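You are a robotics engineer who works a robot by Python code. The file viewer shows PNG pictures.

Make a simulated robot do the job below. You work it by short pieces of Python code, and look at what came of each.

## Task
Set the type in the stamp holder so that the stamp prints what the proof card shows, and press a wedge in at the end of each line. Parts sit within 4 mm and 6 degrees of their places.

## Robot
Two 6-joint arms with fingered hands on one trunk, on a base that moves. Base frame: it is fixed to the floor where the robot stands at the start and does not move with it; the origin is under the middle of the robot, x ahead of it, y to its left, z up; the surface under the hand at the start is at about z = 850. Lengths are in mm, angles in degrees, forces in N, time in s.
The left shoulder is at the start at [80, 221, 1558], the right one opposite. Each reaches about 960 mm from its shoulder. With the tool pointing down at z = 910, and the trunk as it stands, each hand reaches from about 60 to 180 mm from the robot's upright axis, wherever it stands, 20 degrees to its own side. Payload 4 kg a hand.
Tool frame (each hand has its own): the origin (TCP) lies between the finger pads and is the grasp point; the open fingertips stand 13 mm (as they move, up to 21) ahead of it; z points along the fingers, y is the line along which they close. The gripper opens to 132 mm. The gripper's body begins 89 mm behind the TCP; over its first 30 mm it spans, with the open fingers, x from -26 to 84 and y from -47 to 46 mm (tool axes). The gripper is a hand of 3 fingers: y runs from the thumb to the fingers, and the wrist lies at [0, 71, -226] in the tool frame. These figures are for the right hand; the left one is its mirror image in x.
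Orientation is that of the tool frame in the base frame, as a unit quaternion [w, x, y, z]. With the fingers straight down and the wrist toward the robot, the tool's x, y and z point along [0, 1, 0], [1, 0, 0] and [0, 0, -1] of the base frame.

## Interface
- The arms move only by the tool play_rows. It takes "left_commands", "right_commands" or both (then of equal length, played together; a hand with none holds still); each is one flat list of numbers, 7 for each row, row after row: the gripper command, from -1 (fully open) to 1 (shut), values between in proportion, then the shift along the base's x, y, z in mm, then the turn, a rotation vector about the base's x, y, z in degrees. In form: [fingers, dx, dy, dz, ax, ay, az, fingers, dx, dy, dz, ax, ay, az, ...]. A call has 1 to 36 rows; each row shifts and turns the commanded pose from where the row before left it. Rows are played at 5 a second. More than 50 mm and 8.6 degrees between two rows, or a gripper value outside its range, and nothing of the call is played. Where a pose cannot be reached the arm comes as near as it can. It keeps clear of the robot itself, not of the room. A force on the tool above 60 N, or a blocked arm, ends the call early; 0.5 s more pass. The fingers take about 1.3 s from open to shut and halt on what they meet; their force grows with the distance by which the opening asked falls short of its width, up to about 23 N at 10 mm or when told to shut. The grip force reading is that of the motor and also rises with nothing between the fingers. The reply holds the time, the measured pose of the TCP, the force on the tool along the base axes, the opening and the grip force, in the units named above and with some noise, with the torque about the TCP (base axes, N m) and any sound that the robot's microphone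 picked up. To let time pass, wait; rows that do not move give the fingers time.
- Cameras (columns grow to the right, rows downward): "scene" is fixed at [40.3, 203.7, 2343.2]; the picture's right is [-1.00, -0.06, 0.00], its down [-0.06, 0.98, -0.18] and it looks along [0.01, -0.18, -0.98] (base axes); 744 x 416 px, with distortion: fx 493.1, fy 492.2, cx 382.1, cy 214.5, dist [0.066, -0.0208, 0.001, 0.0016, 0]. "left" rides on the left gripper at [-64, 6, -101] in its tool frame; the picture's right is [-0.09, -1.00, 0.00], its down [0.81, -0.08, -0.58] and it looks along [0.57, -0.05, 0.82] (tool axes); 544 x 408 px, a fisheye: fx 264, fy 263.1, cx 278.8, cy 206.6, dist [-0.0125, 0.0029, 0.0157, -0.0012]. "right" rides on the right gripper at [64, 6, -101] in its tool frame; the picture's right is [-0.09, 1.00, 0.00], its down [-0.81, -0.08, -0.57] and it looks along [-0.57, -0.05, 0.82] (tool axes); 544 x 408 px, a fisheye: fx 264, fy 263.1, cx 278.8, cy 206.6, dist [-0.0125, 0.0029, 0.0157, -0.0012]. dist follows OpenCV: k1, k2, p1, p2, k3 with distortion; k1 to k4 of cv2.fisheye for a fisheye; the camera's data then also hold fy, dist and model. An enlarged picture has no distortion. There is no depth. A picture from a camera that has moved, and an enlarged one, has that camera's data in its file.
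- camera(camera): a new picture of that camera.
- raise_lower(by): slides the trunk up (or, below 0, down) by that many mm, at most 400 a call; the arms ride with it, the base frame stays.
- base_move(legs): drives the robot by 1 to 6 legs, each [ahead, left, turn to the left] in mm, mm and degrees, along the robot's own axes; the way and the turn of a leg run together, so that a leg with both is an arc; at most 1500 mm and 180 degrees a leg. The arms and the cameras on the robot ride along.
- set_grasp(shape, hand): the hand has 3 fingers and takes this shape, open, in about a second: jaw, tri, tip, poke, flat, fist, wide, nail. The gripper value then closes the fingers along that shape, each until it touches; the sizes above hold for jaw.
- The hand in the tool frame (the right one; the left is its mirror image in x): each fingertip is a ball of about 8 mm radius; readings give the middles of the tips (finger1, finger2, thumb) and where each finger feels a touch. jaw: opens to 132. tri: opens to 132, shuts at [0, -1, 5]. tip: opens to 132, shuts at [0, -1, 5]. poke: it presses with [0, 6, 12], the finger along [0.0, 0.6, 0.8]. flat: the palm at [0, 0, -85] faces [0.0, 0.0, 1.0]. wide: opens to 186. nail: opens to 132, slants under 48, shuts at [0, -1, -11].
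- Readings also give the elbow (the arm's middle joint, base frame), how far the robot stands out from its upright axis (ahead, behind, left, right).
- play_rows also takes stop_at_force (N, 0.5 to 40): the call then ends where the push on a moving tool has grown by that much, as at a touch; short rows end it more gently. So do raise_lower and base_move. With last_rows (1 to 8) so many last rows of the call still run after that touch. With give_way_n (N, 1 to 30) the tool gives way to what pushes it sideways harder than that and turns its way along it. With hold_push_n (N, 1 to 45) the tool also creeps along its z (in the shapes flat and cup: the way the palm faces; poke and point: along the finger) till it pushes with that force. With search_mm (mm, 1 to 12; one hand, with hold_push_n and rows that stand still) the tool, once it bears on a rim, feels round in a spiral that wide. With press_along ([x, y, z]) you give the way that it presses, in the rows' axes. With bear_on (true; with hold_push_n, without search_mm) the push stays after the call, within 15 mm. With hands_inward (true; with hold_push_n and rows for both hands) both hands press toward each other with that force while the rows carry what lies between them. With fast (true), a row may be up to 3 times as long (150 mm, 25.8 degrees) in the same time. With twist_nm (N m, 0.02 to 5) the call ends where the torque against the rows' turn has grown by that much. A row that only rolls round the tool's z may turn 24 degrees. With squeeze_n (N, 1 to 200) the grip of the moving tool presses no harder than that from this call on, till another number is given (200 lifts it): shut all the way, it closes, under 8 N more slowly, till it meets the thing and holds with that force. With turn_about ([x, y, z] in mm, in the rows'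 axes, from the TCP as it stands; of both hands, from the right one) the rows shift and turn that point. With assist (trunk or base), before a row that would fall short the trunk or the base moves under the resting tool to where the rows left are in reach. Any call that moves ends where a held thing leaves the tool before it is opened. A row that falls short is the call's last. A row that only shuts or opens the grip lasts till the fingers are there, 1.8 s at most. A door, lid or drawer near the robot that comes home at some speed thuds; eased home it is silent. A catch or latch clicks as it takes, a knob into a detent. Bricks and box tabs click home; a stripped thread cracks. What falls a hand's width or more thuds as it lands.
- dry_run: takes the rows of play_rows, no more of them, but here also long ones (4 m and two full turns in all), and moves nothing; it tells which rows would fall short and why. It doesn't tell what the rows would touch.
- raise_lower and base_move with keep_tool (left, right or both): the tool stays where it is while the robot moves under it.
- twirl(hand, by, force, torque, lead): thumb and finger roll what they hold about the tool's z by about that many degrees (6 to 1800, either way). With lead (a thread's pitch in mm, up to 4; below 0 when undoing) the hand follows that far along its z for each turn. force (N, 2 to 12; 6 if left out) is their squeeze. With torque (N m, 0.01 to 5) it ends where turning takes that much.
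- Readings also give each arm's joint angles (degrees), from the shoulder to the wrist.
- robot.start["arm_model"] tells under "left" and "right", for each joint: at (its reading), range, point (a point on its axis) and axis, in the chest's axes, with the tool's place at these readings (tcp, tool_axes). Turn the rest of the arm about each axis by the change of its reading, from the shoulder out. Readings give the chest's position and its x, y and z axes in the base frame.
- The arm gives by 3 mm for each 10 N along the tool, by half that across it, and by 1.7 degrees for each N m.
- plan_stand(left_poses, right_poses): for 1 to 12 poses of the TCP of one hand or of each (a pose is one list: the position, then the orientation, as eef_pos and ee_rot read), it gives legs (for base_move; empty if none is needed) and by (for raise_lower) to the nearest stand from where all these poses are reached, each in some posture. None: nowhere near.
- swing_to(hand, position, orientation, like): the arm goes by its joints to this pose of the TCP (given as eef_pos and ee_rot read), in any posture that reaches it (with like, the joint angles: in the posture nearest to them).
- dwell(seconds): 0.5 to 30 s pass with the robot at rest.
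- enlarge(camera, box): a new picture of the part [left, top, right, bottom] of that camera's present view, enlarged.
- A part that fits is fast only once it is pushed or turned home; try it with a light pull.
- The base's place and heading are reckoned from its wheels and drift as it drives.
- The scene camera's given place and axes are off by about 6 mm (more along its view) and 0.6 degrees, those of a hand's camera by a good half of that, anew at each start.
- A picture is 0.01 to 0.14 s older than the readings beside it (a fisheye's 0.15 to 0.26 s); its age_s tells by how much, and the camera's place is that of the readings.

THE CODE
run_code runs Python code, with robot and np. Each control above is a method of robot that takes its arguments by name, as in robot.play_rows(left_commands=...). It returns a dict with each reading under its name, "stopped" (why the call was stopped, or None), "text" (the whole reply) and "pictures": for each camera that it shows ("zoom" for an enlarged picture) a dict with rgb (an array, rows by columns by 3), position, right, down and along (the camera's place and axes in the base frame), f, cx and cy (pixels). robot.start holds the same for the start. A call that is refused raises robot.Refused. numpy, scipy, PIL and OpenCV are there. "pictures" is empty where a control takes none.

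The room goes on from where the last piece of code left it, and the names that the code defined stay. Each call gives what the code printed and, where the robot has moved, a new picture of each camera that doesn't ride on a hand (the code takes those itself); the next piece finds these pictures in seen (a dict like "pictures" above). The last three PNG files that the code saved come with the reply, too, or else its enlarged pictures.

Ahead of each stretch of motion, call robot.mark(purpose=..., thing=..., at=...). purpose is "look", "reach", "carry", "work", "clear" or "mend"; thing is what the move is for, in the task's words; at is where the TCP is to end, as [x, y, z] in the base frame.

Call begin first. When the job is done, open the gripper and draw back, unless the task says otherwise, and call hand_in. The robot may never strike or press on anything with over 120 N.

Request:
begin()

```text
The code runs in /workdir/runs/start0.
time: 0.0
left_eef_pos: [728.6, 221.3, 1027.4]
left_ee_rot: [0.175, 0.685, 0.685, 0.175]
left_contact_force: [-0.2, 0.1, -0.6]
left_moment: [-0.02, -0.03, -0.01]
left_grip_width: 132.1
left_grasp_force: 0.0
left_shape: jaw
left_fingertips: [[-11.6, 74.3, 4.7], [12.2, 74.0, 5.0], [0.1, -75.4, 4.1]]
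left_joint angles: [0.0, 36.6, 0.0, 56.7, 0.0, -104.5, 0.0]
left_elbow: [332.8, 218.3, 1279.2]
right_eef_pos: [638.8, -239.9, 986.1]
right_ee_rot: [-0.001, 0.707, 0.707, -0.002]
right_contact_force: [0.0, 0.7, 0.8]
right_moment: [-0.02, -0.02, -0.02]
right_grip_width: 132.0
right_grasp_force: 0.1
right_shape: jaw
right_fingertips: [[12.2, 73.9, 4.5], [-12.5, 74.1, 4.9], [-1.1, -75.7, 4.3]]
right_joint angles: [1.8, 47.4, 0.0, 28.8, -1.2, -116.1, -1.9]
right_elbow: [380.6, -228.4, 1331.5]
trunk travel left (down, up): [-811.0, 29.0]
robot x, y, heading: [-1.0, 2.0, -0.2]
stands out: [807.0, 290.0, 292.0, 295.0]
chest position: [5.1, 0.6, 1558.5]
chest axes: [[1.0, 0.0, -0.0038], [0.0, 1.0, 0.0], [0.0038, 0.0, 1.0]]
at 0 s; pictures: scene
```

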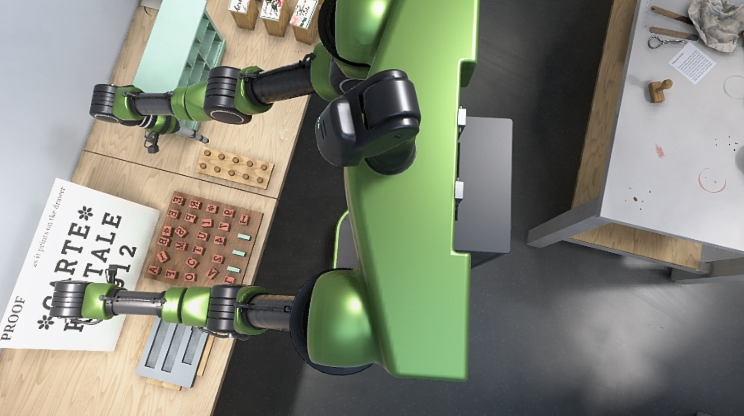

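```python
from PIL import Image
print(robot.start.keys())
print(robot.start['arm_model'])
def save(p,name,scale=1):
    im=Image.fromarray(p['rgb'])
    if scale!=1: im=im.resize((int(im.width*scale),int(im.height*scale)),Image.LANCZOS)
    im.save(name)
r=robot.enlarge('scene',[130,180,280,300]); print(r['text']); z=r['pictures']['zoom']; print({k:v for k,v in z.items() if k!='rgb'}, z['rgb'].shape)
save(z,'a.png')
r=robot.camera('left'); pl=r['pictures']['left']; print({k:v for k,v in pl.items() if k!='rgb'}); save(pl,'b.png',2)
r=robot.camera('right'); pr=r['pictures']['right']; save(pr,'c.png',2)
```

```text
dict_keys(['stopped', 'text', 'time', 'left_eef_pos', 'left_ee_rot', 'left_contact_force', 'left_moment', 'left_grip_width', 'left_grasp_force', 'left_shape', 'left_fingertips', 'left_joint angles', 'left_elbow', 'right_eef_pos', 'right_ee_rot', 'right_contact_force', 'right_moment', 'right_grip_width', 'right_grasp_force', 'right_shape', 'right_fingertips', 'right_joint angles', 'right_elbow', 'trunk travel left (down, up)', 'robot x, y, heading', 'stands out', 'chest position', 'chest axes', 'pictures', 'arm_model'])
{'left': {'at': [0.0, 36.63, 0.0, 56.72, 0.0, -104.55, 0.01], 'range': [[-107.0, 107.0], [-66.0, 124.0], [0.0, 0.0], [2.0, 147.0], [-164.0, 164.0], [-115.0, 115.0], [-172.0, 172.0]], 'point': [[73.7, 220.9, 104.0], [74.1, 220.9, 0.4], [141.6, 220.9, -89.6], [329.3, 220.9, -276.9], [440.9, 220.9, -308.0], [673.1, 220.9, -293.5], [659.7, 220.9, -362.3]], 'axis': [[-0.0038, 0.0, 1.0], [-0.0001, -1.0, 0.0], [0.0, 0.0, 0.0], [-0.0001, -1.0, 0.0], [-0.9981, 0.0, -0.0622], [0.0, -1.0, 0.0], [0.1905, 0.0, 0.9817]], 'slides': [False, False, False, False, False, False, False], 'tcp': [720.7, 220.9, -525.1], 'tool_axes': [[-0.0002, 1.0, 0.0001], [0.8745, 0.0001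, 0.4851], [0.4851, 0.0001, -0.8745]]}, 'right': {'at': [1.75, 47.38, 0.0, 28.84, -1.25, -116.06, -1.9], 'range': [[-107.0, 107.0], [-66.0, 124.0], [0.0, 0.0], [2.0, 147.0], [-164.0, 164.0], [-115.0, 115.0], [-172.0, 172.0]], 'point': [[73.7, -220.8, 104.0], [74.1, -220.8, 0.4], [157.1, -223.3, -75.4], [376.4, -230.0, -224.4], [473.9, -233.0, -287.0], [699.9, -239.9, -341.6], [655.2, -239.9, -395.5]], 'axis': [[0.0038, 0.0, -1.0], [-0.0306, -0.9995, -0.0001], [0.0, 0.0, 0.0], [-0.0306, -0.9995, -0.0001], [0.9716, -0.0297, -0.2346], [-0.0255, -0.9995, 0.0211], [-0.6381, 0.0, -0.7699]], 'slides': [False, False, False, False, False, False, False], 'tcp': [630.5, -239.9, -567.6], 'tool_axes': [[0.0, 1.0, 0.0], [1.0, 0.0, 0.0061], [0.0061, 0.0, -1.0]]}}
Traceback (most recent call last):
  File "code1", line 9, in <module>
    r=robot.enlarge('scene',[130,180,280,300]); print(r['text']); z=r['pictures']['zoom']; print({k:v for k,v in z.items() if k!='rgb'}, z['rgb'].shape)
TypeError: Robot.__getattr__.<locals>.call() takes 0 positional arguments but 2 were given
at 0 s; pictures: none, as the robot has not moved
```

```python
r=robot.enlarge(camera='scene',box=[130,180,280,300]); print(r['text']); z=r['pictures']['zoom']; print({k:v for k,v in z.items() if k!='rgb'}, z['rgb'].shape)
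save(z,'a.png')
r=robot.camera(camera='left'); pl=r['pictures']['left']; print({k:v for k,v in pl.items() if k!='rgb'}); save(pl,'b.png',2)
r=robot.camera(camera='right'); pr=r['pictures']['right']; save(pr,'c.png',2)
```

```text
3.48 times; it has an f, cx and cy of its own
{'position': array([  40.3,  203.7, 2343.2]), 'right': array([-0.998 , -0.0635,  0.    ]), 'down': array([-0.0624,  0.9812, -0.1826]), 'along': array([ 0.0116, -0.1822, -0.9832]), 'f': 1716.7, 'cx': 982.1, 'cy': 119.9, 'age_s': 0.018} (417, 744, 3)
{'position': array([ 685.9,  156.6, 1119.7]), 'right': array([-0.8742, -0.0918, -0.4768]), 'down': array([-0.3414,  0.8145,  0.4692]), 'along': array([ 0.3453,  0.5729, -0.7434]), 'f': 264.0, 'cx': 278.8, 'cy': 206.6, 'fy': 263.1, 'dist': array([-0.0125,  0.0029,  0.0157, -0.0012]), 'model': 'fisheye', 'age_s': 0.224}
at 0 s; pictures: a.png, b.png, c.png
```

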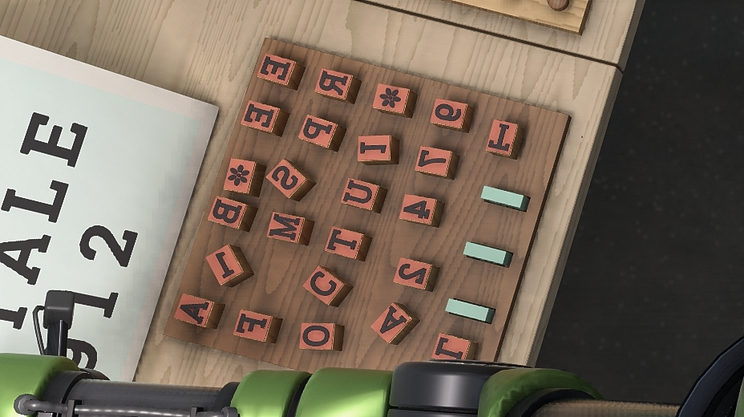

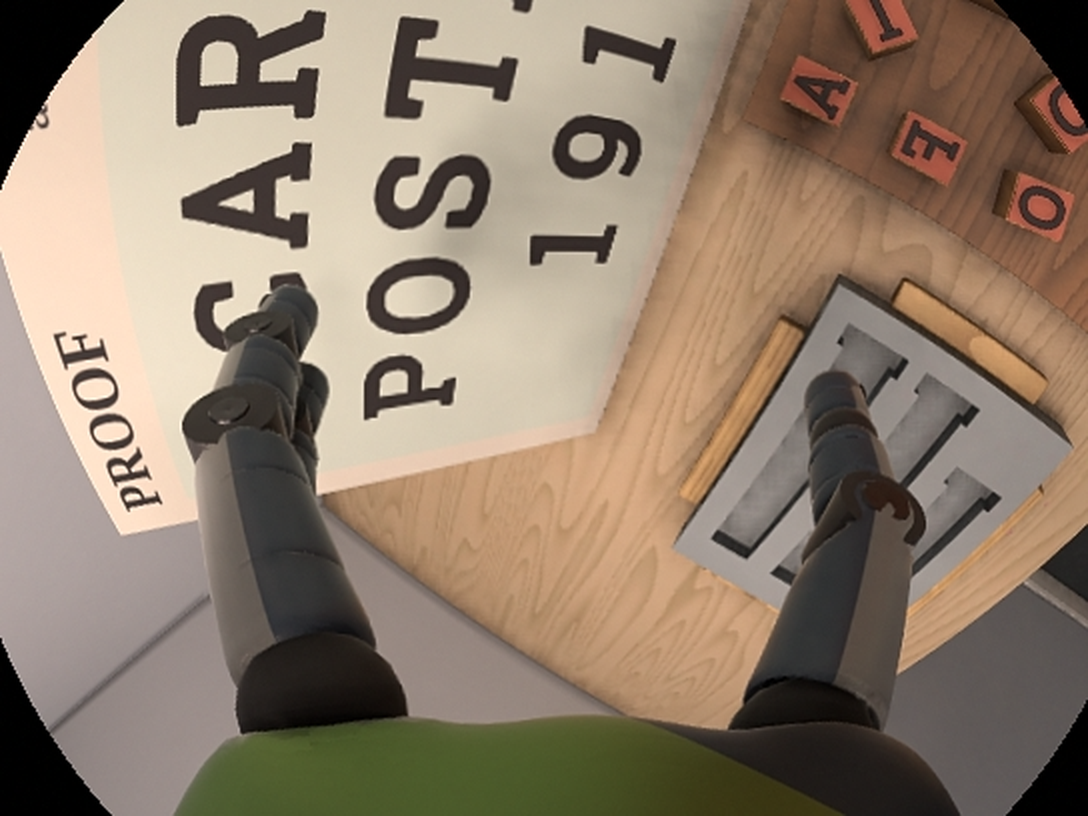

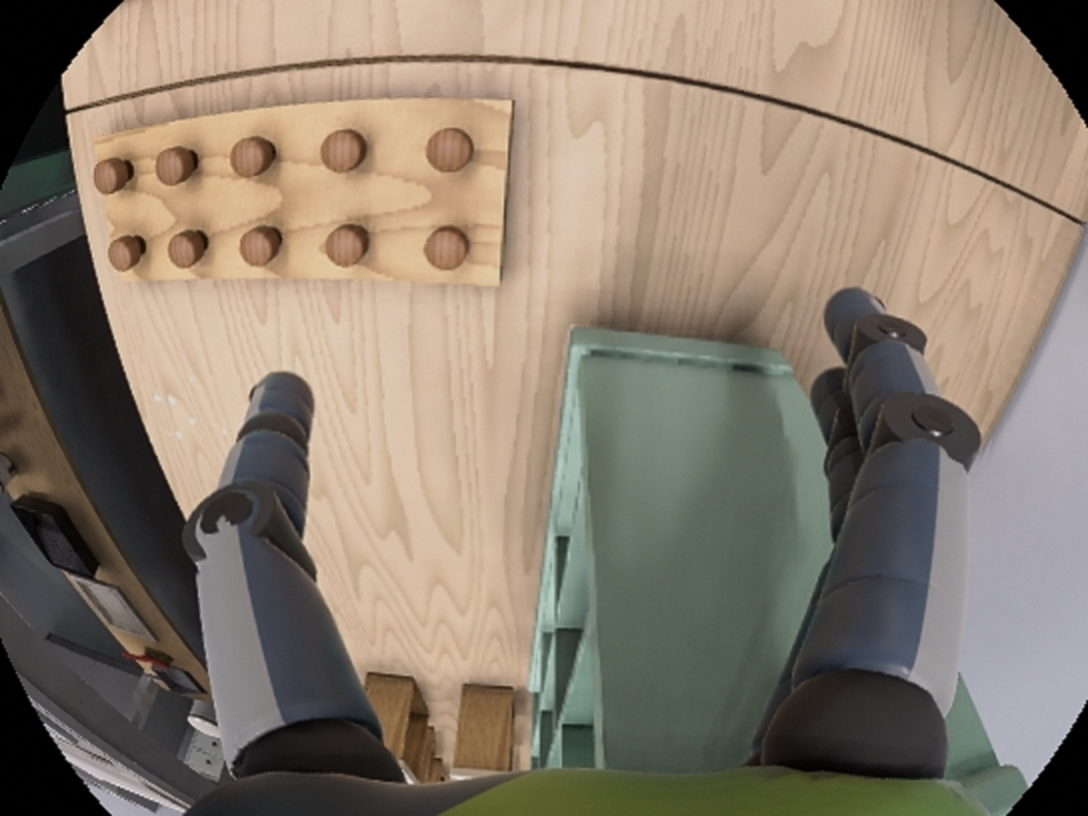

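```python
r=robot.enlarge(camera='scene',box=[0,170,200,360]); z1=r['pictures']['zoom']; Image.fromarray(np.rot90(z1['rgb'],-1)).resize((834,1488)).save('a.png')
r=robot.enlarge(camera='scene',box=[115,300,235,400]); z2=r['pictures']['zoom']; save(z2,'b.png',1.5)
r=robot.enlarge(camera='left',box=[320,110,544,330]); z3=r['pictures']['zoom']; save(z3,'c.png',2)
for z in (z1,z2,z3): print({k:v for k,v in z.items() if k!='rgb'}, z['rgb'].shape)
print({k:v for k,v in robot.start['pictures']['scene'].items() if k!='rgb'})
```

```text
{'position': array([  40.3,  203.7, 2343.2]), 'right': array([-0.998 , -0.0635,  0.    ]), 'down': array([-0.0624,  0.9812, -0.1826]), 'along': array([ 0.0116, -0.1822, -0.9832]), 'f': 1092.6, 'cx': 842.0, 'cy': 98.1, 'age_s': 0.018} (417, 744, 3)
{'position': array([  40.3,  203.7, 2343.2]), 'right': array([-0.998 , -0.0635,  0.    ]), 'down': array([-0.0624,  0.9812, -0.1826]), 'along': array([ 0.0116, -0.1822, -0.9832]), 'f': 2072.5, 'cx': 1229.6, 'cy': -353.3, 'age_s': 0.018} (417, 744, 3)
{'position': array([ 685.9,  156.6, 1119.7]), 'right': array([-0.8742, -0.0918, -0.4768]), 'down': array([-0.3414,  0.8145,  0.4692]), 'along': array([ 0.3453,  0.5729, -0.7434]), 'f': 340.9, 'cx': -53.8, 'cy': 236.4, 'age_s': 0.224} (544, 544, 3)
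{'position': array([  40.3,  203.7, 2343.2]), 'right': array([-0.998 , -0.0635,  0.    ]), 'down': array([-0.0624,  0.9812, -0.1826]), 'along': array([ 0.0116, -0.1822, -0.9832]), 'f': 493.1, 'cx': 382.1, 'cy': 214.5, 'fy': 492.2, 'dist': array([ 0.066 , -0.0208,  0.001 ,  0.0016,  0.    ]), 'model': 'radial', 'age_s': 0.018}
at 0 s; pictures: a.png, b.png, c.png
```

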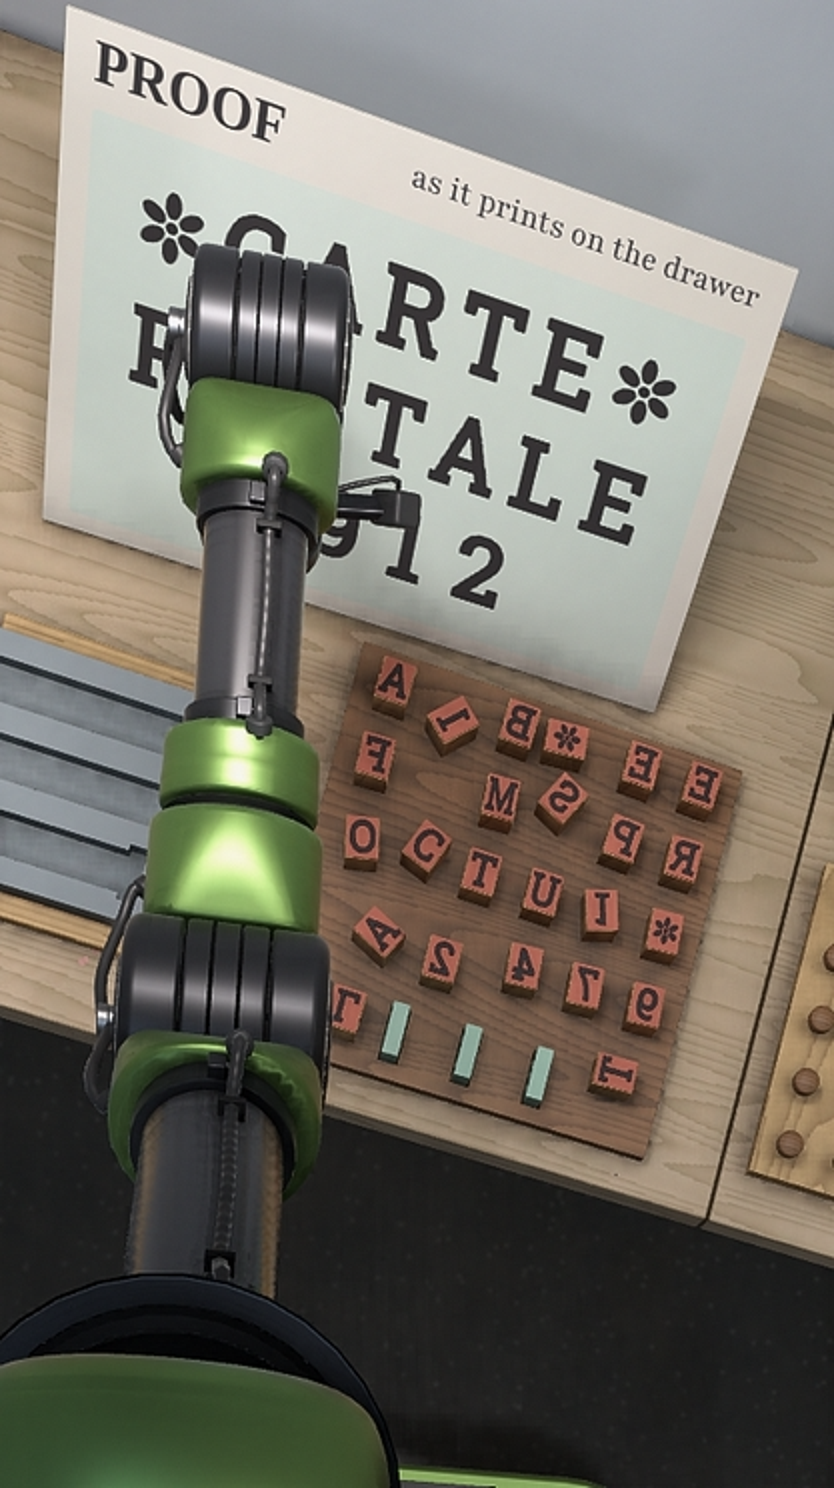

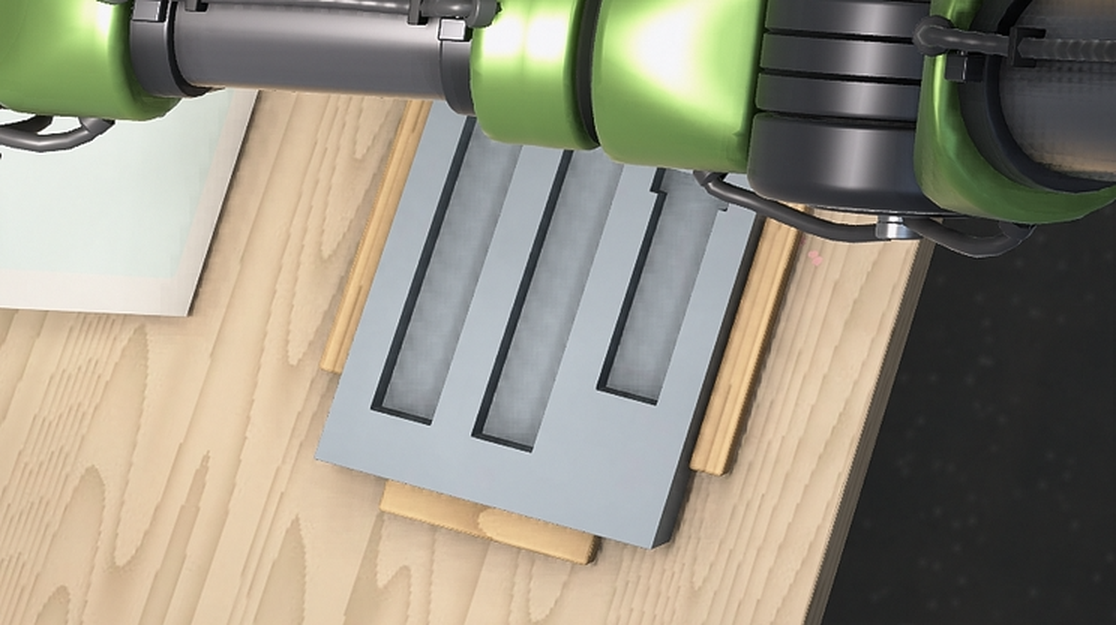

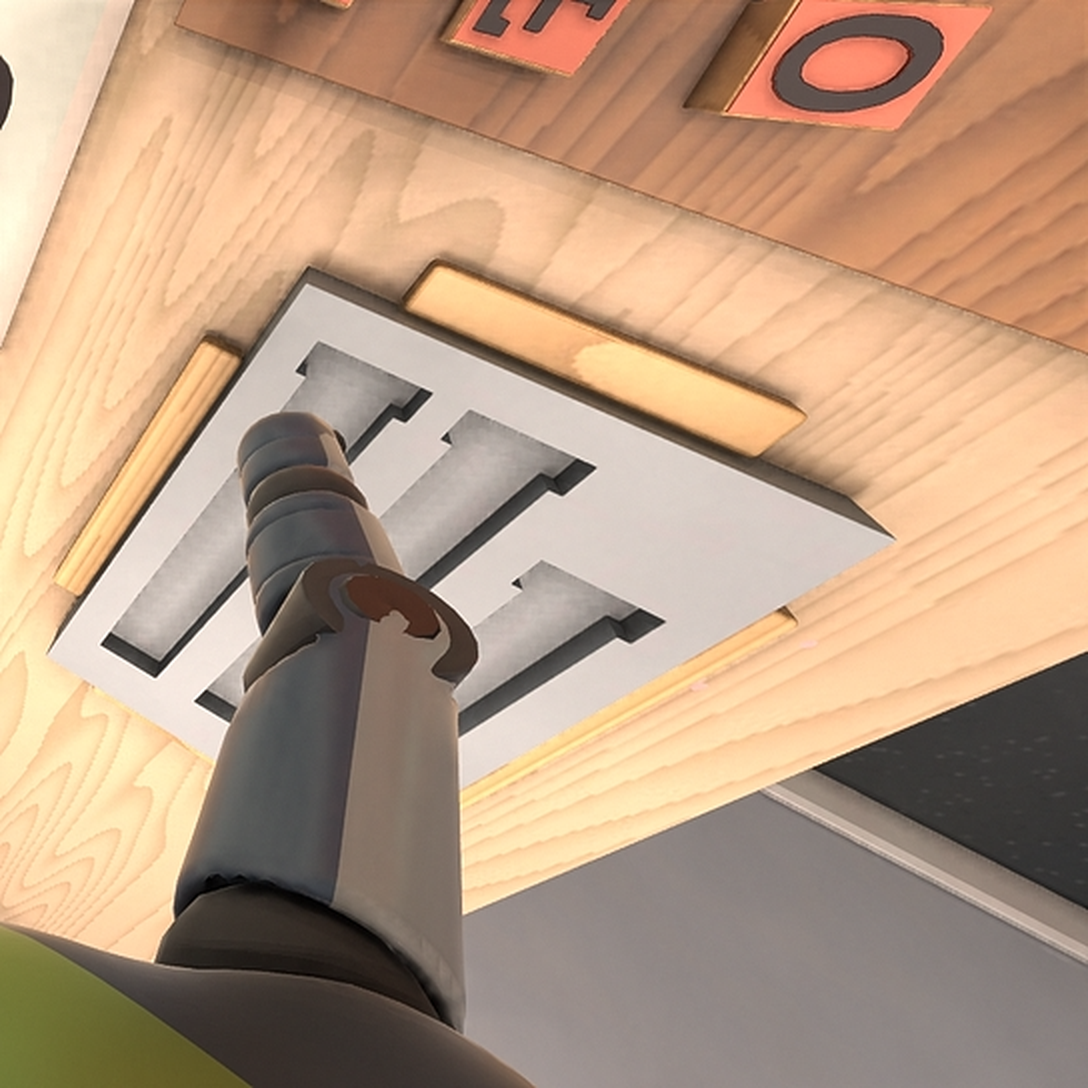

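```python
import cv2
from scipy.spatial.transform import Rotation as Rot
from PIL import ImageDraw
np.set_printoptions(precision=2,suppress=True,linewidth=160)
def proj(p,P):
    P=np.asarray(P,float); sh=P.shape[:-1]; P=P.reshape(-1,3)
    R=np.array([p['right'],p['down'],p['along']],float)
    c=(P-p['position'])@R.T
    m=p.get('model'); fx=p['f']; fy=p.get('fy',fx)
    if m=='fisheye':
        r=np.hypot(c[:,0],c[:,1])+1e-12; th=np.arctan2(r,c[:,2]); k=p['dist']
        td=th*(1+k[0]*th**2+k[1]*th**4+k[2]*th**6+k[3]*th**8)
        x=td*c[:,0]/r; y=td*c[:,1]/r
    else:
        x=c[:,0]/c[:,2]; y=c[:,1]/c[:,2]
        if m=='radial':
            k1,k2,p1,p2,k3=p['dist']; r2=x*x+y*y; d=1+k1*r2+k2*r2**2+k3*r2**3
            x,y=x*d+2*p1*x*y+p2*(r2+2*x*x), y*d+p1*(r2+2*y*y)+2*p2*x*y
    return np.stack([fx*x+p['cx'],fy*y+p['cy']],-1).reshape(sh+(2,))
def ray(p,uv):
    uv=np.asarray(uv,float).reshape(-1,2); fx=p['f']; fy=p.get('fy',fx); m=p.get('model')
    x=(uv[:,0]-p['cx'])/fx; y=(uv[:,1]-p['cy'])/fy
    if m=='fisheye':
        td=np.hypot(x,y)+1e-12; th=td.copy(); k=p['dist']
        for _ in range(20):
            f=th*(1+k[0]*th**2+k[1]*th**4+k[2]*th**6+k[3]*th**8)-td
            th-=f/(1+3*k[0]*th**2+5*k[1]*th**4+7*k[2]*th**6+9*k[3]*th**8)
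        c=np.stack([np.sin(th)*x/td,np.sin(th)*y/td,np.cos(th)],-1)
    else:
        if m=='radial':
            q=cv2.undistortPoints(np.stack([x,y],-1)[:,None,:],np.eye(3),np.array(p['dist'],float))[:,0]; x,y=q[:,0],q[:,1]
        c=np.stack([x,y,np.ones_like(x)],-1)
    d=c@np.array([p['right'],p['down'],p['along']],float)
    return d/np.linalg.norm(d,axis=1,keepdims=True)
def hit(p,uv,z):
    d=ray(p,uv); t=(z-p['position'][2])/d[:,2]
    return p['position']+d*t[:,None]
def ortho(p,c,yaw,w,h,z,s=4,grid=0):
    # picture up = direction yaw (deg), picture right = yaw-90
    a=np.radians(yaw); up=np.array([np.cos(a),np.sin(a),0]); rt=np.array([np.sin(a),-np.cos(a),0])
    u=(np.arange(int(w*s))+.5)/s-w/2; v=h/2-(np.arange(int(h*s))+.5)/s
    P=np.array([c[0],c[1],z])+u[None,:,None]*rt+v[:,None,None]*up
    uv=proj(p,P).astype(np.float32)
    im=cv2.remap(p['rgb'],uv[...,0],uv[...,1],cv2.INTER_CUBIC)
    if grid:
        im=im.copy()
        for g in np.arange(-(w//2//grid)*grid,w/2,grid):
            x=int((g+w/2)*s); cv2.line(im,(x,0),(x,8),(0,255,255),1); cv2.putText(im,str(int(g)),(x+2,18),0,.4,(0,255,255),1)
        for g in np.arange(-(h//2//grid)*grid,h/2,grid):
            y=int((h/2-g)*s); cv2.line(im,(0,y),(8,y),(0,255,255),1); cv2.putText(im,str(int(g)),(10,y+4),0,.4,(0,255,255),1)
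    return im
def tri(obs):
    A=np.zeros((3,3)); b=np.zeros(3); L=[]
    for p,uv in obs:
        d=ray(p,uv)[0]; M=np.eye(3)-np.outer(d,d); A+=M; b+=M@p['position']; L.append((M,p['position']))
    X=np.linalg.solve(A,b); return X,[float(np.linalg.norm(M@(X-o))) for M,o in L]
S0=robot.start['pictures']['scene']
print('tray',hit(z,[[267,37],[570,115],[162,333]],855))
zt=robot.enlarge(camera='scene',box=[140,185,268,295])['pictures']['zoom']; print(zt['rgb'].shape, zt['f'])
zt1=robot.enlarge(camera='scene',box=[145,188,265,255])['pictures']['zoom']; print(zt1['f'])
zt2=robot.enlarge(camera='scene',box=[135,228,255,295])['pictures']['zoom']
print('holder',hit(z2,np.array([[315,458],[652,548],[371,408],[431,424],[472,435],[532,451],[597,388],[657,405]])/1.5,870))
print('holder L',hit(z3,np.array([[307,278],[893,538],[48,650],[100,643],[158,677],[317,342],[432,391]])/2,870))
Image.fromarray(ortho(zt,[550,45],-18,340,320,875,s=3.5,grid=20)).save('a.png')
Image.fromarray(ortho(pl,[620,280],-18,340,320,870,s=3,grid=20)).save('b.png')
Image.fromarray(ortho(z2,[620,280],-18,340,320,870,s=3,grid=20)).save('c.png')
```

```text
tray [[635.78 158.42 855.  ]
 [517.73 173.65 855.  ]
 [597.45 372.94 855.  ]]
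(417, 744, 3) 1874.4
3071.9
holder [[723.33 431.3  870.  ]
 [565.04 460.45 870.  ]
 [701.18 407.93 870.  ]
 [672.82 413.16 870.  ]
 [653.47 416.77 870.  ]
 [625.19 421.99 870.  ]
 [599.44 392.63 870.  ]
 [571.08 398.33 870.  ]]
holder L [[666.92 217.42 870.  ]
 [512.62 248.76 870.  ]
 [705.41 417.71 870.  ]
 [683.92 398.8  870.  ]
 [655.03 403.92 870.  ]
 [656.38 236.01 870.  ]
 [621.07 241.99 870.  ]]
at 0 s; pictures: a.png, b.png, c.png
```

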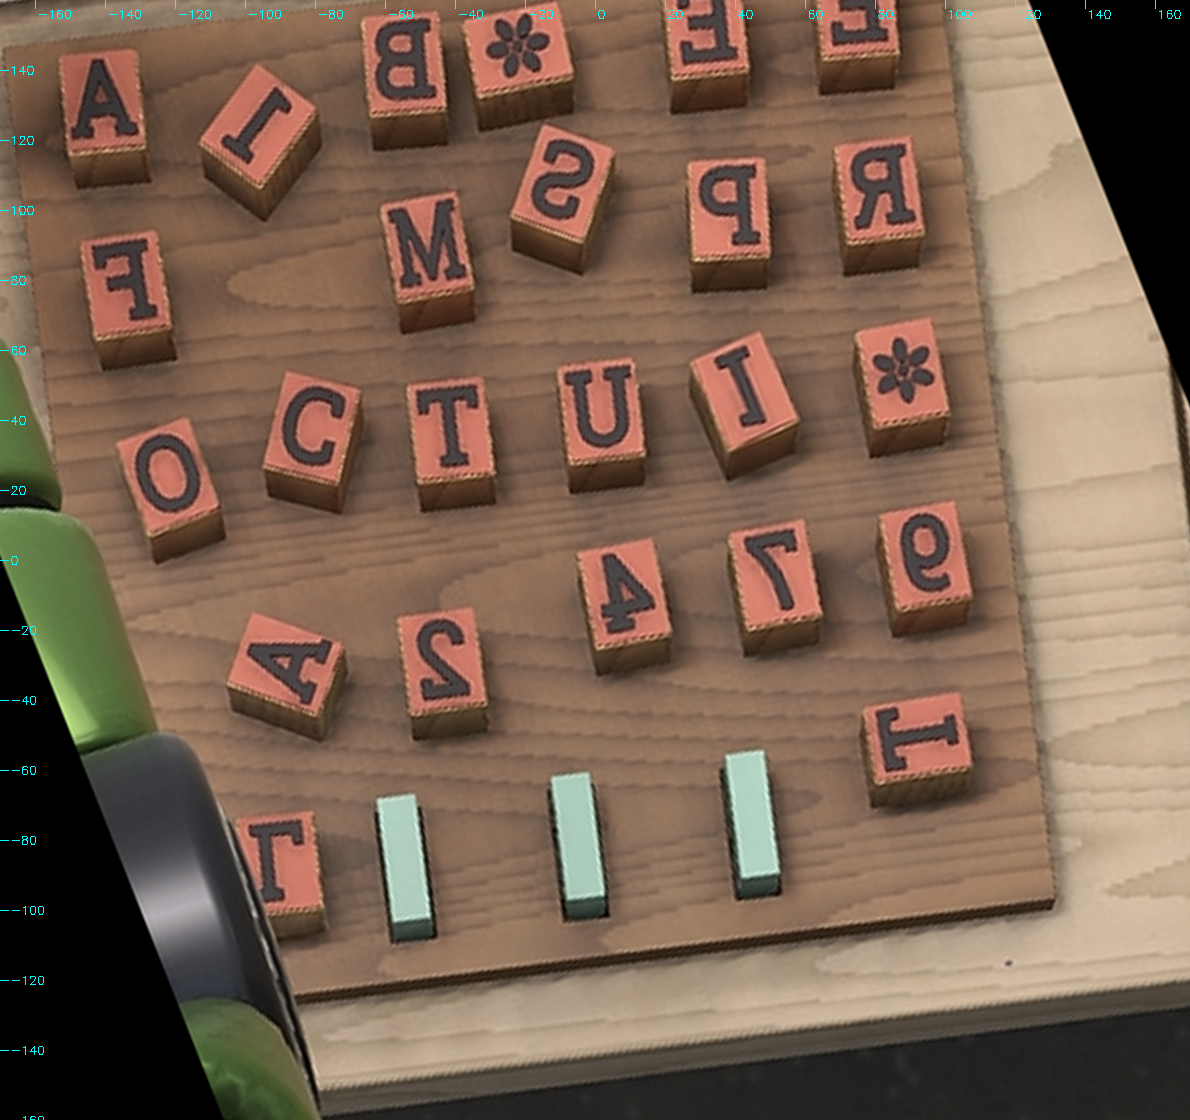

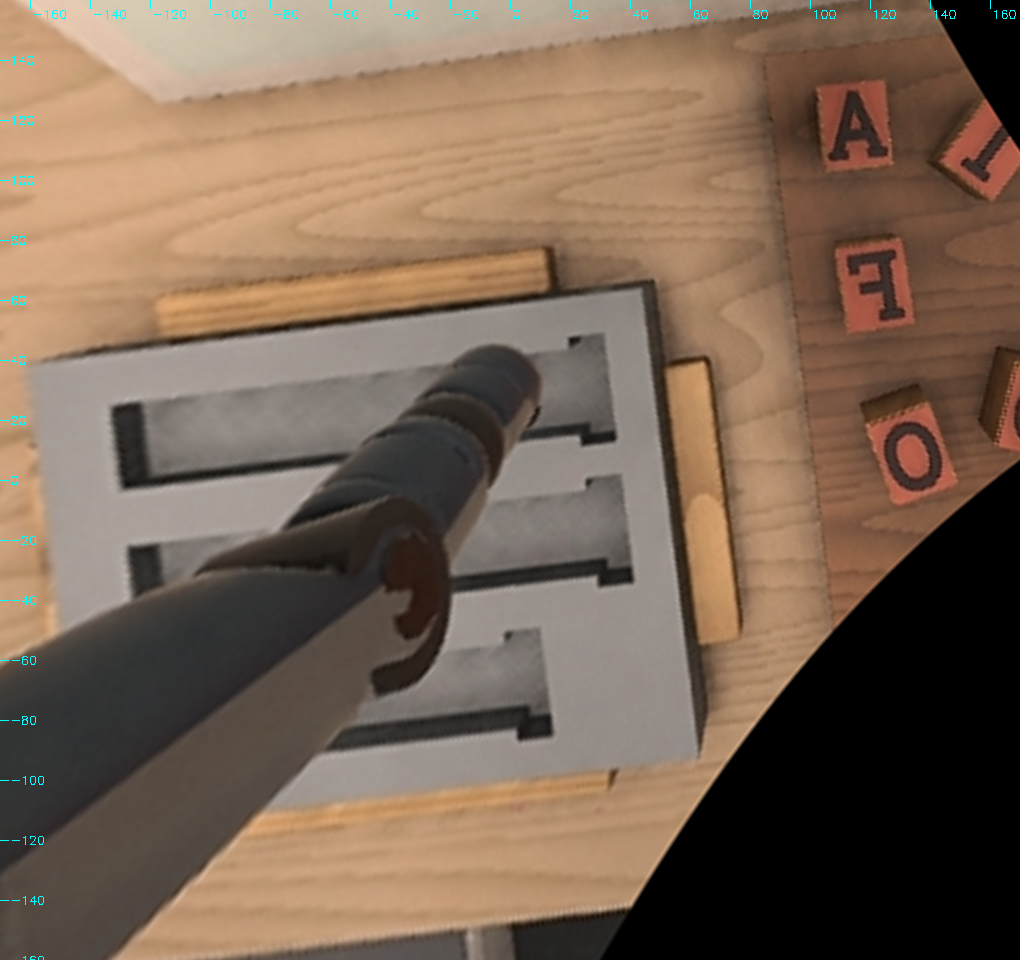

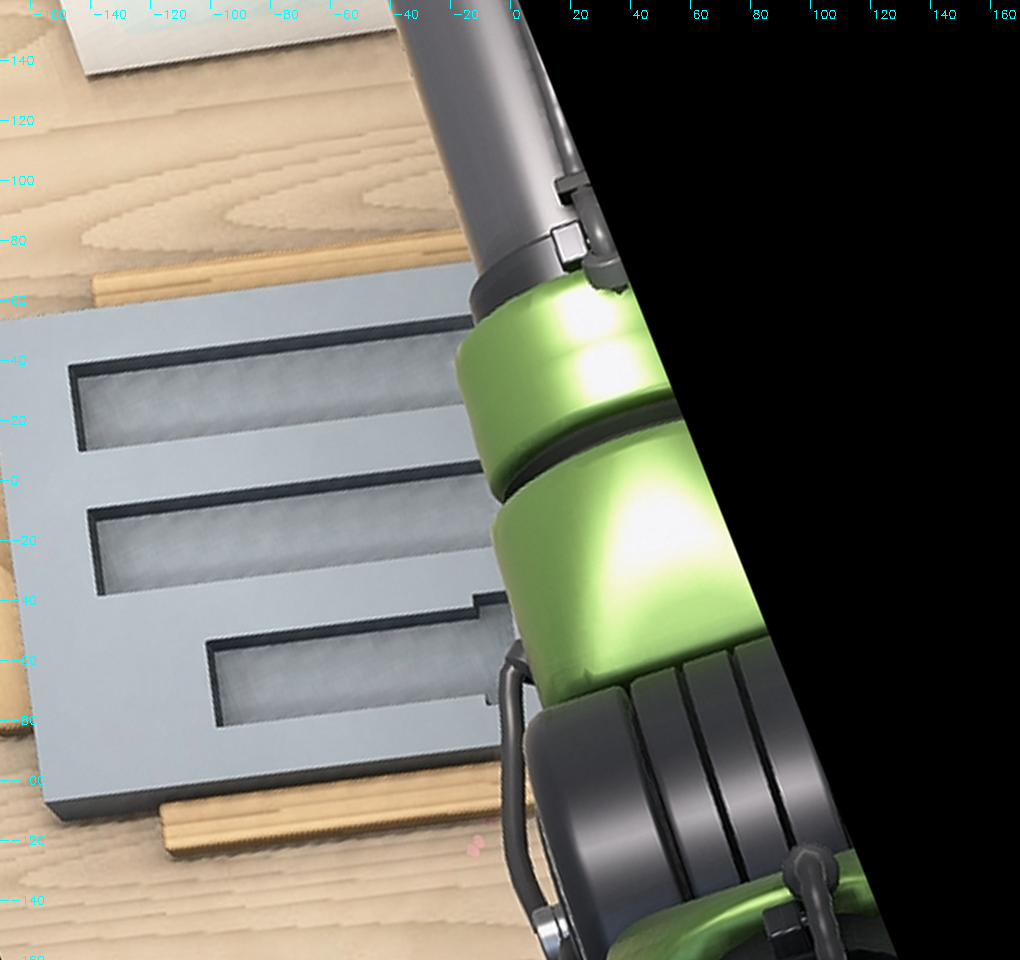

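```python
from scipy.optimize import least_squares
AM=robot.start['arm_model']
JI=[0,1,3,4,5,6]
def rotm(ax,deg):
    ax=np.asarray(ax,float); ax=ax/np.linalg.norm(ax); t=np.radians(deg)
    K=np.array([[0,-ax[2],ax[1]],[ax[2],0,-ax[0]],[-ax[1],ax[0],0]])
    return np.eye(3)+np.sin(t)*K+(1-np.cos(t))*K@K
CH0=np.array(robot.start['chest position']); CA0=np.array(robot.start['chest axes']).T
def fk(hand,q,ch=CH0,ca=CA0,pts=False):
    m=AM[hand]; R=np.eye(3); t=np.zeros(3); PP=[]
    for k,j in enumerate(JI):
        p=np.array(m['point'][j]); PP.append(ch+ca@(R@p+t))
        Rj=rotm(m['axis'][j],q[k]-m['at'][j]); t=R@(p-Rj@p)+t; R=R@Rj
    P=ch+ca@(R@np.array(m['tcp'])+t); M=ca@R@np.array(m['tool_axes']).T
    return (P,M,np.array(PP)) if pts else (P,M)
def lim(hand): return np.array([AM[hand]['range'][j] for j in JI])
def ik(hand,P,M,q0,ch=CH0,ca=CA0):
    q=np.array(q0,float)
    def e(q):
        p,m=fk(hand,q,ch,ca); return np.r_[p-P,np.degrees(Rot.from_matrix(m@M.T).as_rotvec())*4]
    for it in range(40):
        r=e(q)
        if np.linalg.norm(r)<.05: break
        J=np.stack([(e(q+np.eye(6)[i]*.01)-r)/.01 for i in range(6)],1)
        d=-np.linalg.solve(J.T@J+.01*np.eye(6),J.T@r); d*=min(1,20/np.abs(d).max()); q+=d
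    return q,np.linalg.norm(e(q))
def Rdown(psi):
    a=np.radians(psi); y=np.array([np.cos(a),np.sin(a),0]); zz=np.array([0,0,-1.]); return np.stack([np.cross(y,zz),y,zz],1)
def quat(M): q=Rot.from_matrix(M).as_quat(); return [float(q[3]),float(q[0]),float(q[1]),float(q[2])]
def mat(q): return Rot.from_quat([q[1],q[2],q[3],q[0]]).as_matrix()
print(fk('left',[0,36.6,56.7,0,-104.5,0]), fk('right',[1.8,47.4,28.8,-1.2,-116.1,-1.9]))
def margin(hand,q): L=lim(hand); return np.minimum(q-L[:,0],L[:,1]-q)
for hand in ['left','right']:
  for name,P in [('holder',[630,330,885]),('trayfar',[690,100,880]),('traynear',[480,60,880])]:
    for dz in [0,-150]:
        print(hand,name,dz)
        for sgn in (1,-1):
            q=np.array([0,40,40,0,-100,0.]); 
            for psi in range(0,211,15):
                q,er=ik(hand,np.array(P),Rdown(-11+sgn*psi),q,CH0+[0,0,dz])
                if psi%45==0 and not(psi==0 and sgn<0): print('   ',-11+sgn*psi,q.round(0),round(er,1),'ok' if margin(hand,q).min()>0 and er<1 else 'X')
  break
```

```text
(array([ 723.64,  221.48, 1030.23]), array([[-0.  ,  0.88,  0.48],
       [ 1.  , -0.  , -0.  ],
       [ 0.  ,  0.48, -0.88]])) (array([ 633.23, -239.57,  988.57]), array([[ 0.,  1.,  0.],
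       [ 1., -0.,  0.],
       [ 0.,  0., -1.]]))
left holder 0
    -11 [  9.  54.   0. -12. -92. -16.] 51.7 X
    34 [ 14.  54.   0.  12. -92.  16.] 51.5 X
    79 [ 17.  53.  -0.  34. -77.  46.] 24.6 X
    124 [ 18.  31.  40.  43. -65.  89.] 0.0 ok
    169 [ 14.  21.  56.  24. -43. 142.] 0.0 ok
    -56 [  5.  53.   0. -34. -77. -46.] 25.2 X
    -101 [  4.  31.  39. -43. -66. -89.] 0.0 ok
    -146 [   8.   21.   56.  -24.  -43. -141.] 0.0 ok
    -191 [  14.   21.   56.   24.  -43. -218.] 0.0 X
left holder -150
    -11 [   9.   44.   43.  -15. -125.  -24.] 0.0 X
    34 [  14.   44.   43.   16. -124.   25.] 0.0 X
    79 [  17.   35.   59.   37. -111.   70.] 0.0 ok
    124 [ 18.  25.  75.  38. -88. 109.] 0.0 ok
    169 [ 14.  19.  85.  17. -68. 153.] 0.0 ok
    -56 [   5.   36.   58.  -37. -111.  -69.] 0.0 ok
    -101 [   4.   25.   75.  -38.  -88. -108.] 0.0 ok
    -146 [   8.   19.   85.  -18.  -68. -153.] 0.0 ok
    -191 [  14.   19.   85.   17.  -68. -207.] 0.0 X
left trayfar 0
    -11 [-11.  57.  -0.   0. -95.   0.] 105.7 X
    34 [ -7.  56.  -0.  22. -87.  33.] 92.4 X
    79 [ -5.  54.  -0.  41. -65.  63.] 56.1 X
    124 [ -6.  52.   0.  53. -36.  91.] 17.1 X
    169 [-11.  52.  -4.  -1.  -9. 181.] 0.0 X
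    -56 [-15.  56.  -0. -22. -88. -32.] 92.7 X
    -101 [-18.  54.  -0. -41. -66. -62.] 56.6 X
    -146 [-16.  52.  -0. -53. -36. -91.] 17.5 X
    -191 [ -11.   52.   -4.   -1.   -9. -179.] 0.0 X
left trayfar -150
    -11 [ -11.   66.    0.    0. -106.    0.] 37.8 X
    34 [ -7.  66.   0.  24. -97.  37.] 21.5 X
    79 [ -5.  44.  43.  40. -91.  83.] 0.0 ok
    124 [ -6.  32.  64.  31. -70. 126.] 0.0 ok
    169 [-11.  28.  70.  -0. -58. 180.] 0.0 X
    -56 [-15.  66.   0. -24. -97. -36.] 21.9 X
    -101 [-18.  73. -18. -44. -68. -61.] 0.0 X
    -146 [-16.  81. -39. -68. -32. -73.] 0.0 X
    -191 [ -11.   83.  -46. -176.   -3.   -3.] 0.0 X
left traynear 0
    -11 [ -20.   23.   53.    7. -115.   10.] 0.0 X
    34 [ -15.   17.   61.   30. -105.   50.] 0.0 ok
    79 [-13.   8.  73.  40. -83.  86.] 0.0 ok
    124 [-16.   0.  83.  31. -55. 128.] 0.0 ok
    169 [-24.  -2.  85. -12. -45. 199.] 0.0 X
    -56 [ -27.   21.   56.  -20. -112.  -31.] 0.0 ok
    -101 [-31.  13.  67. -37. -95. -68.] 0.0 ok
    -146 [ -30.    4.   79.  -39.  -68. -105.] 0.0 ok
    -191 [ -24.   -2.   85.  -12.  -45. -161.] 0.0 ok
left traynear -150
    -11 [ -20.   19.   83.   10. -142.   15.] 0.0 X
    34 [ -15.   15.   89.   37. -127.   66.] 0.0 X
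    79 [ -13.    7.  100.   41. -102.  102.] 0.0 ok
    124 [-16.   0. 108.  25. -77. 141.] 0.0 ok
    169 [-24.  -2. 110.  -9. -70. 193.] 0.0 X
    -56 [ -27.   18.   86.  -27. -136.  -44.] 0.0 X
    -101 [ -31.   11.   94.  -42. -115.  -85.] 0.0 ok
    -146 [ -30.    3.  105.  -35.  -88. -121.] 0.0 ok
    -191 [ -24.   -2.  110.   -9.  -70. -167.] 0.0 ok
at 0 s; pictures: none, as the robot has not moved
```

```python
def o2w(px,c,yaw,w,h,zz,s):
    a=np.radians(yaw); up=np.array([np.cos(a),np.sin(a),0]); rt=np.array([np.sin(a),-np.cos(a),0])
    px=np.asarray(px,float).reshape(-1,2)
    return np.array([c[0],c[1],zz])+((px[:,0]+.5)/s-w/2)[:,None]*rt+(h/2-(px[:,1]+.5)/s)[:,None]*up
zA=robot.enlarge(camera='scene',box=[160,185,245,232])['pictures']['zoom']
zB=robot.enlarge(camera='scene',box=[145,215,235,262])['pictures']['zoom']
zC=robot.enlarge(camera='scene',box=[140,245,228,292])['pictures']['zoom']
zD=robot.enlarge(camera='scene',box=[195,200,275,250])['pictures']['zoom']
zE=robot.enlarge(camera='scene',box=[180,245,260,292])['pictures']['zoom']
ims=[ortho(q,[575,85],-11,290,290,880,s=4.5) for q in (zA,zB,zC,zD,zE)]
acc=np.zeros(ims[0].shape); ws=np.zeros(ims[0].shape[:2])
for im in ims:
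    m=cv2.erode((im.sum(2)>0).astype(np.uint8),np.ones((9,9),np.uint8)); d=cv2.distanceTransform(np.pad(m,1),cv2.DIST_L2,3)[1:-1,1:-1]
    acc+=im*d[...,None]; ws+=d
TR=(acc/(ws[...,None]+1e-6)).astype(np.uint8)
Image.fromarray(TR).save('a.png')
zu=robot.enlarge(camera='scene',box=[200,120,420,416])['pictures']['zoom']
Image.fromarray((255*(zu['rgb']/255.)**.5).astype(np.uint8)).resize((1488,834)).save('b.png')
zl=robot.enlarge(camera='left',box=[360,0,544,140])['pictures']['zoom']; save(zl,'c.png',2)
```

```text
at 0 s; pictures: a.png, b.png, c.png
```

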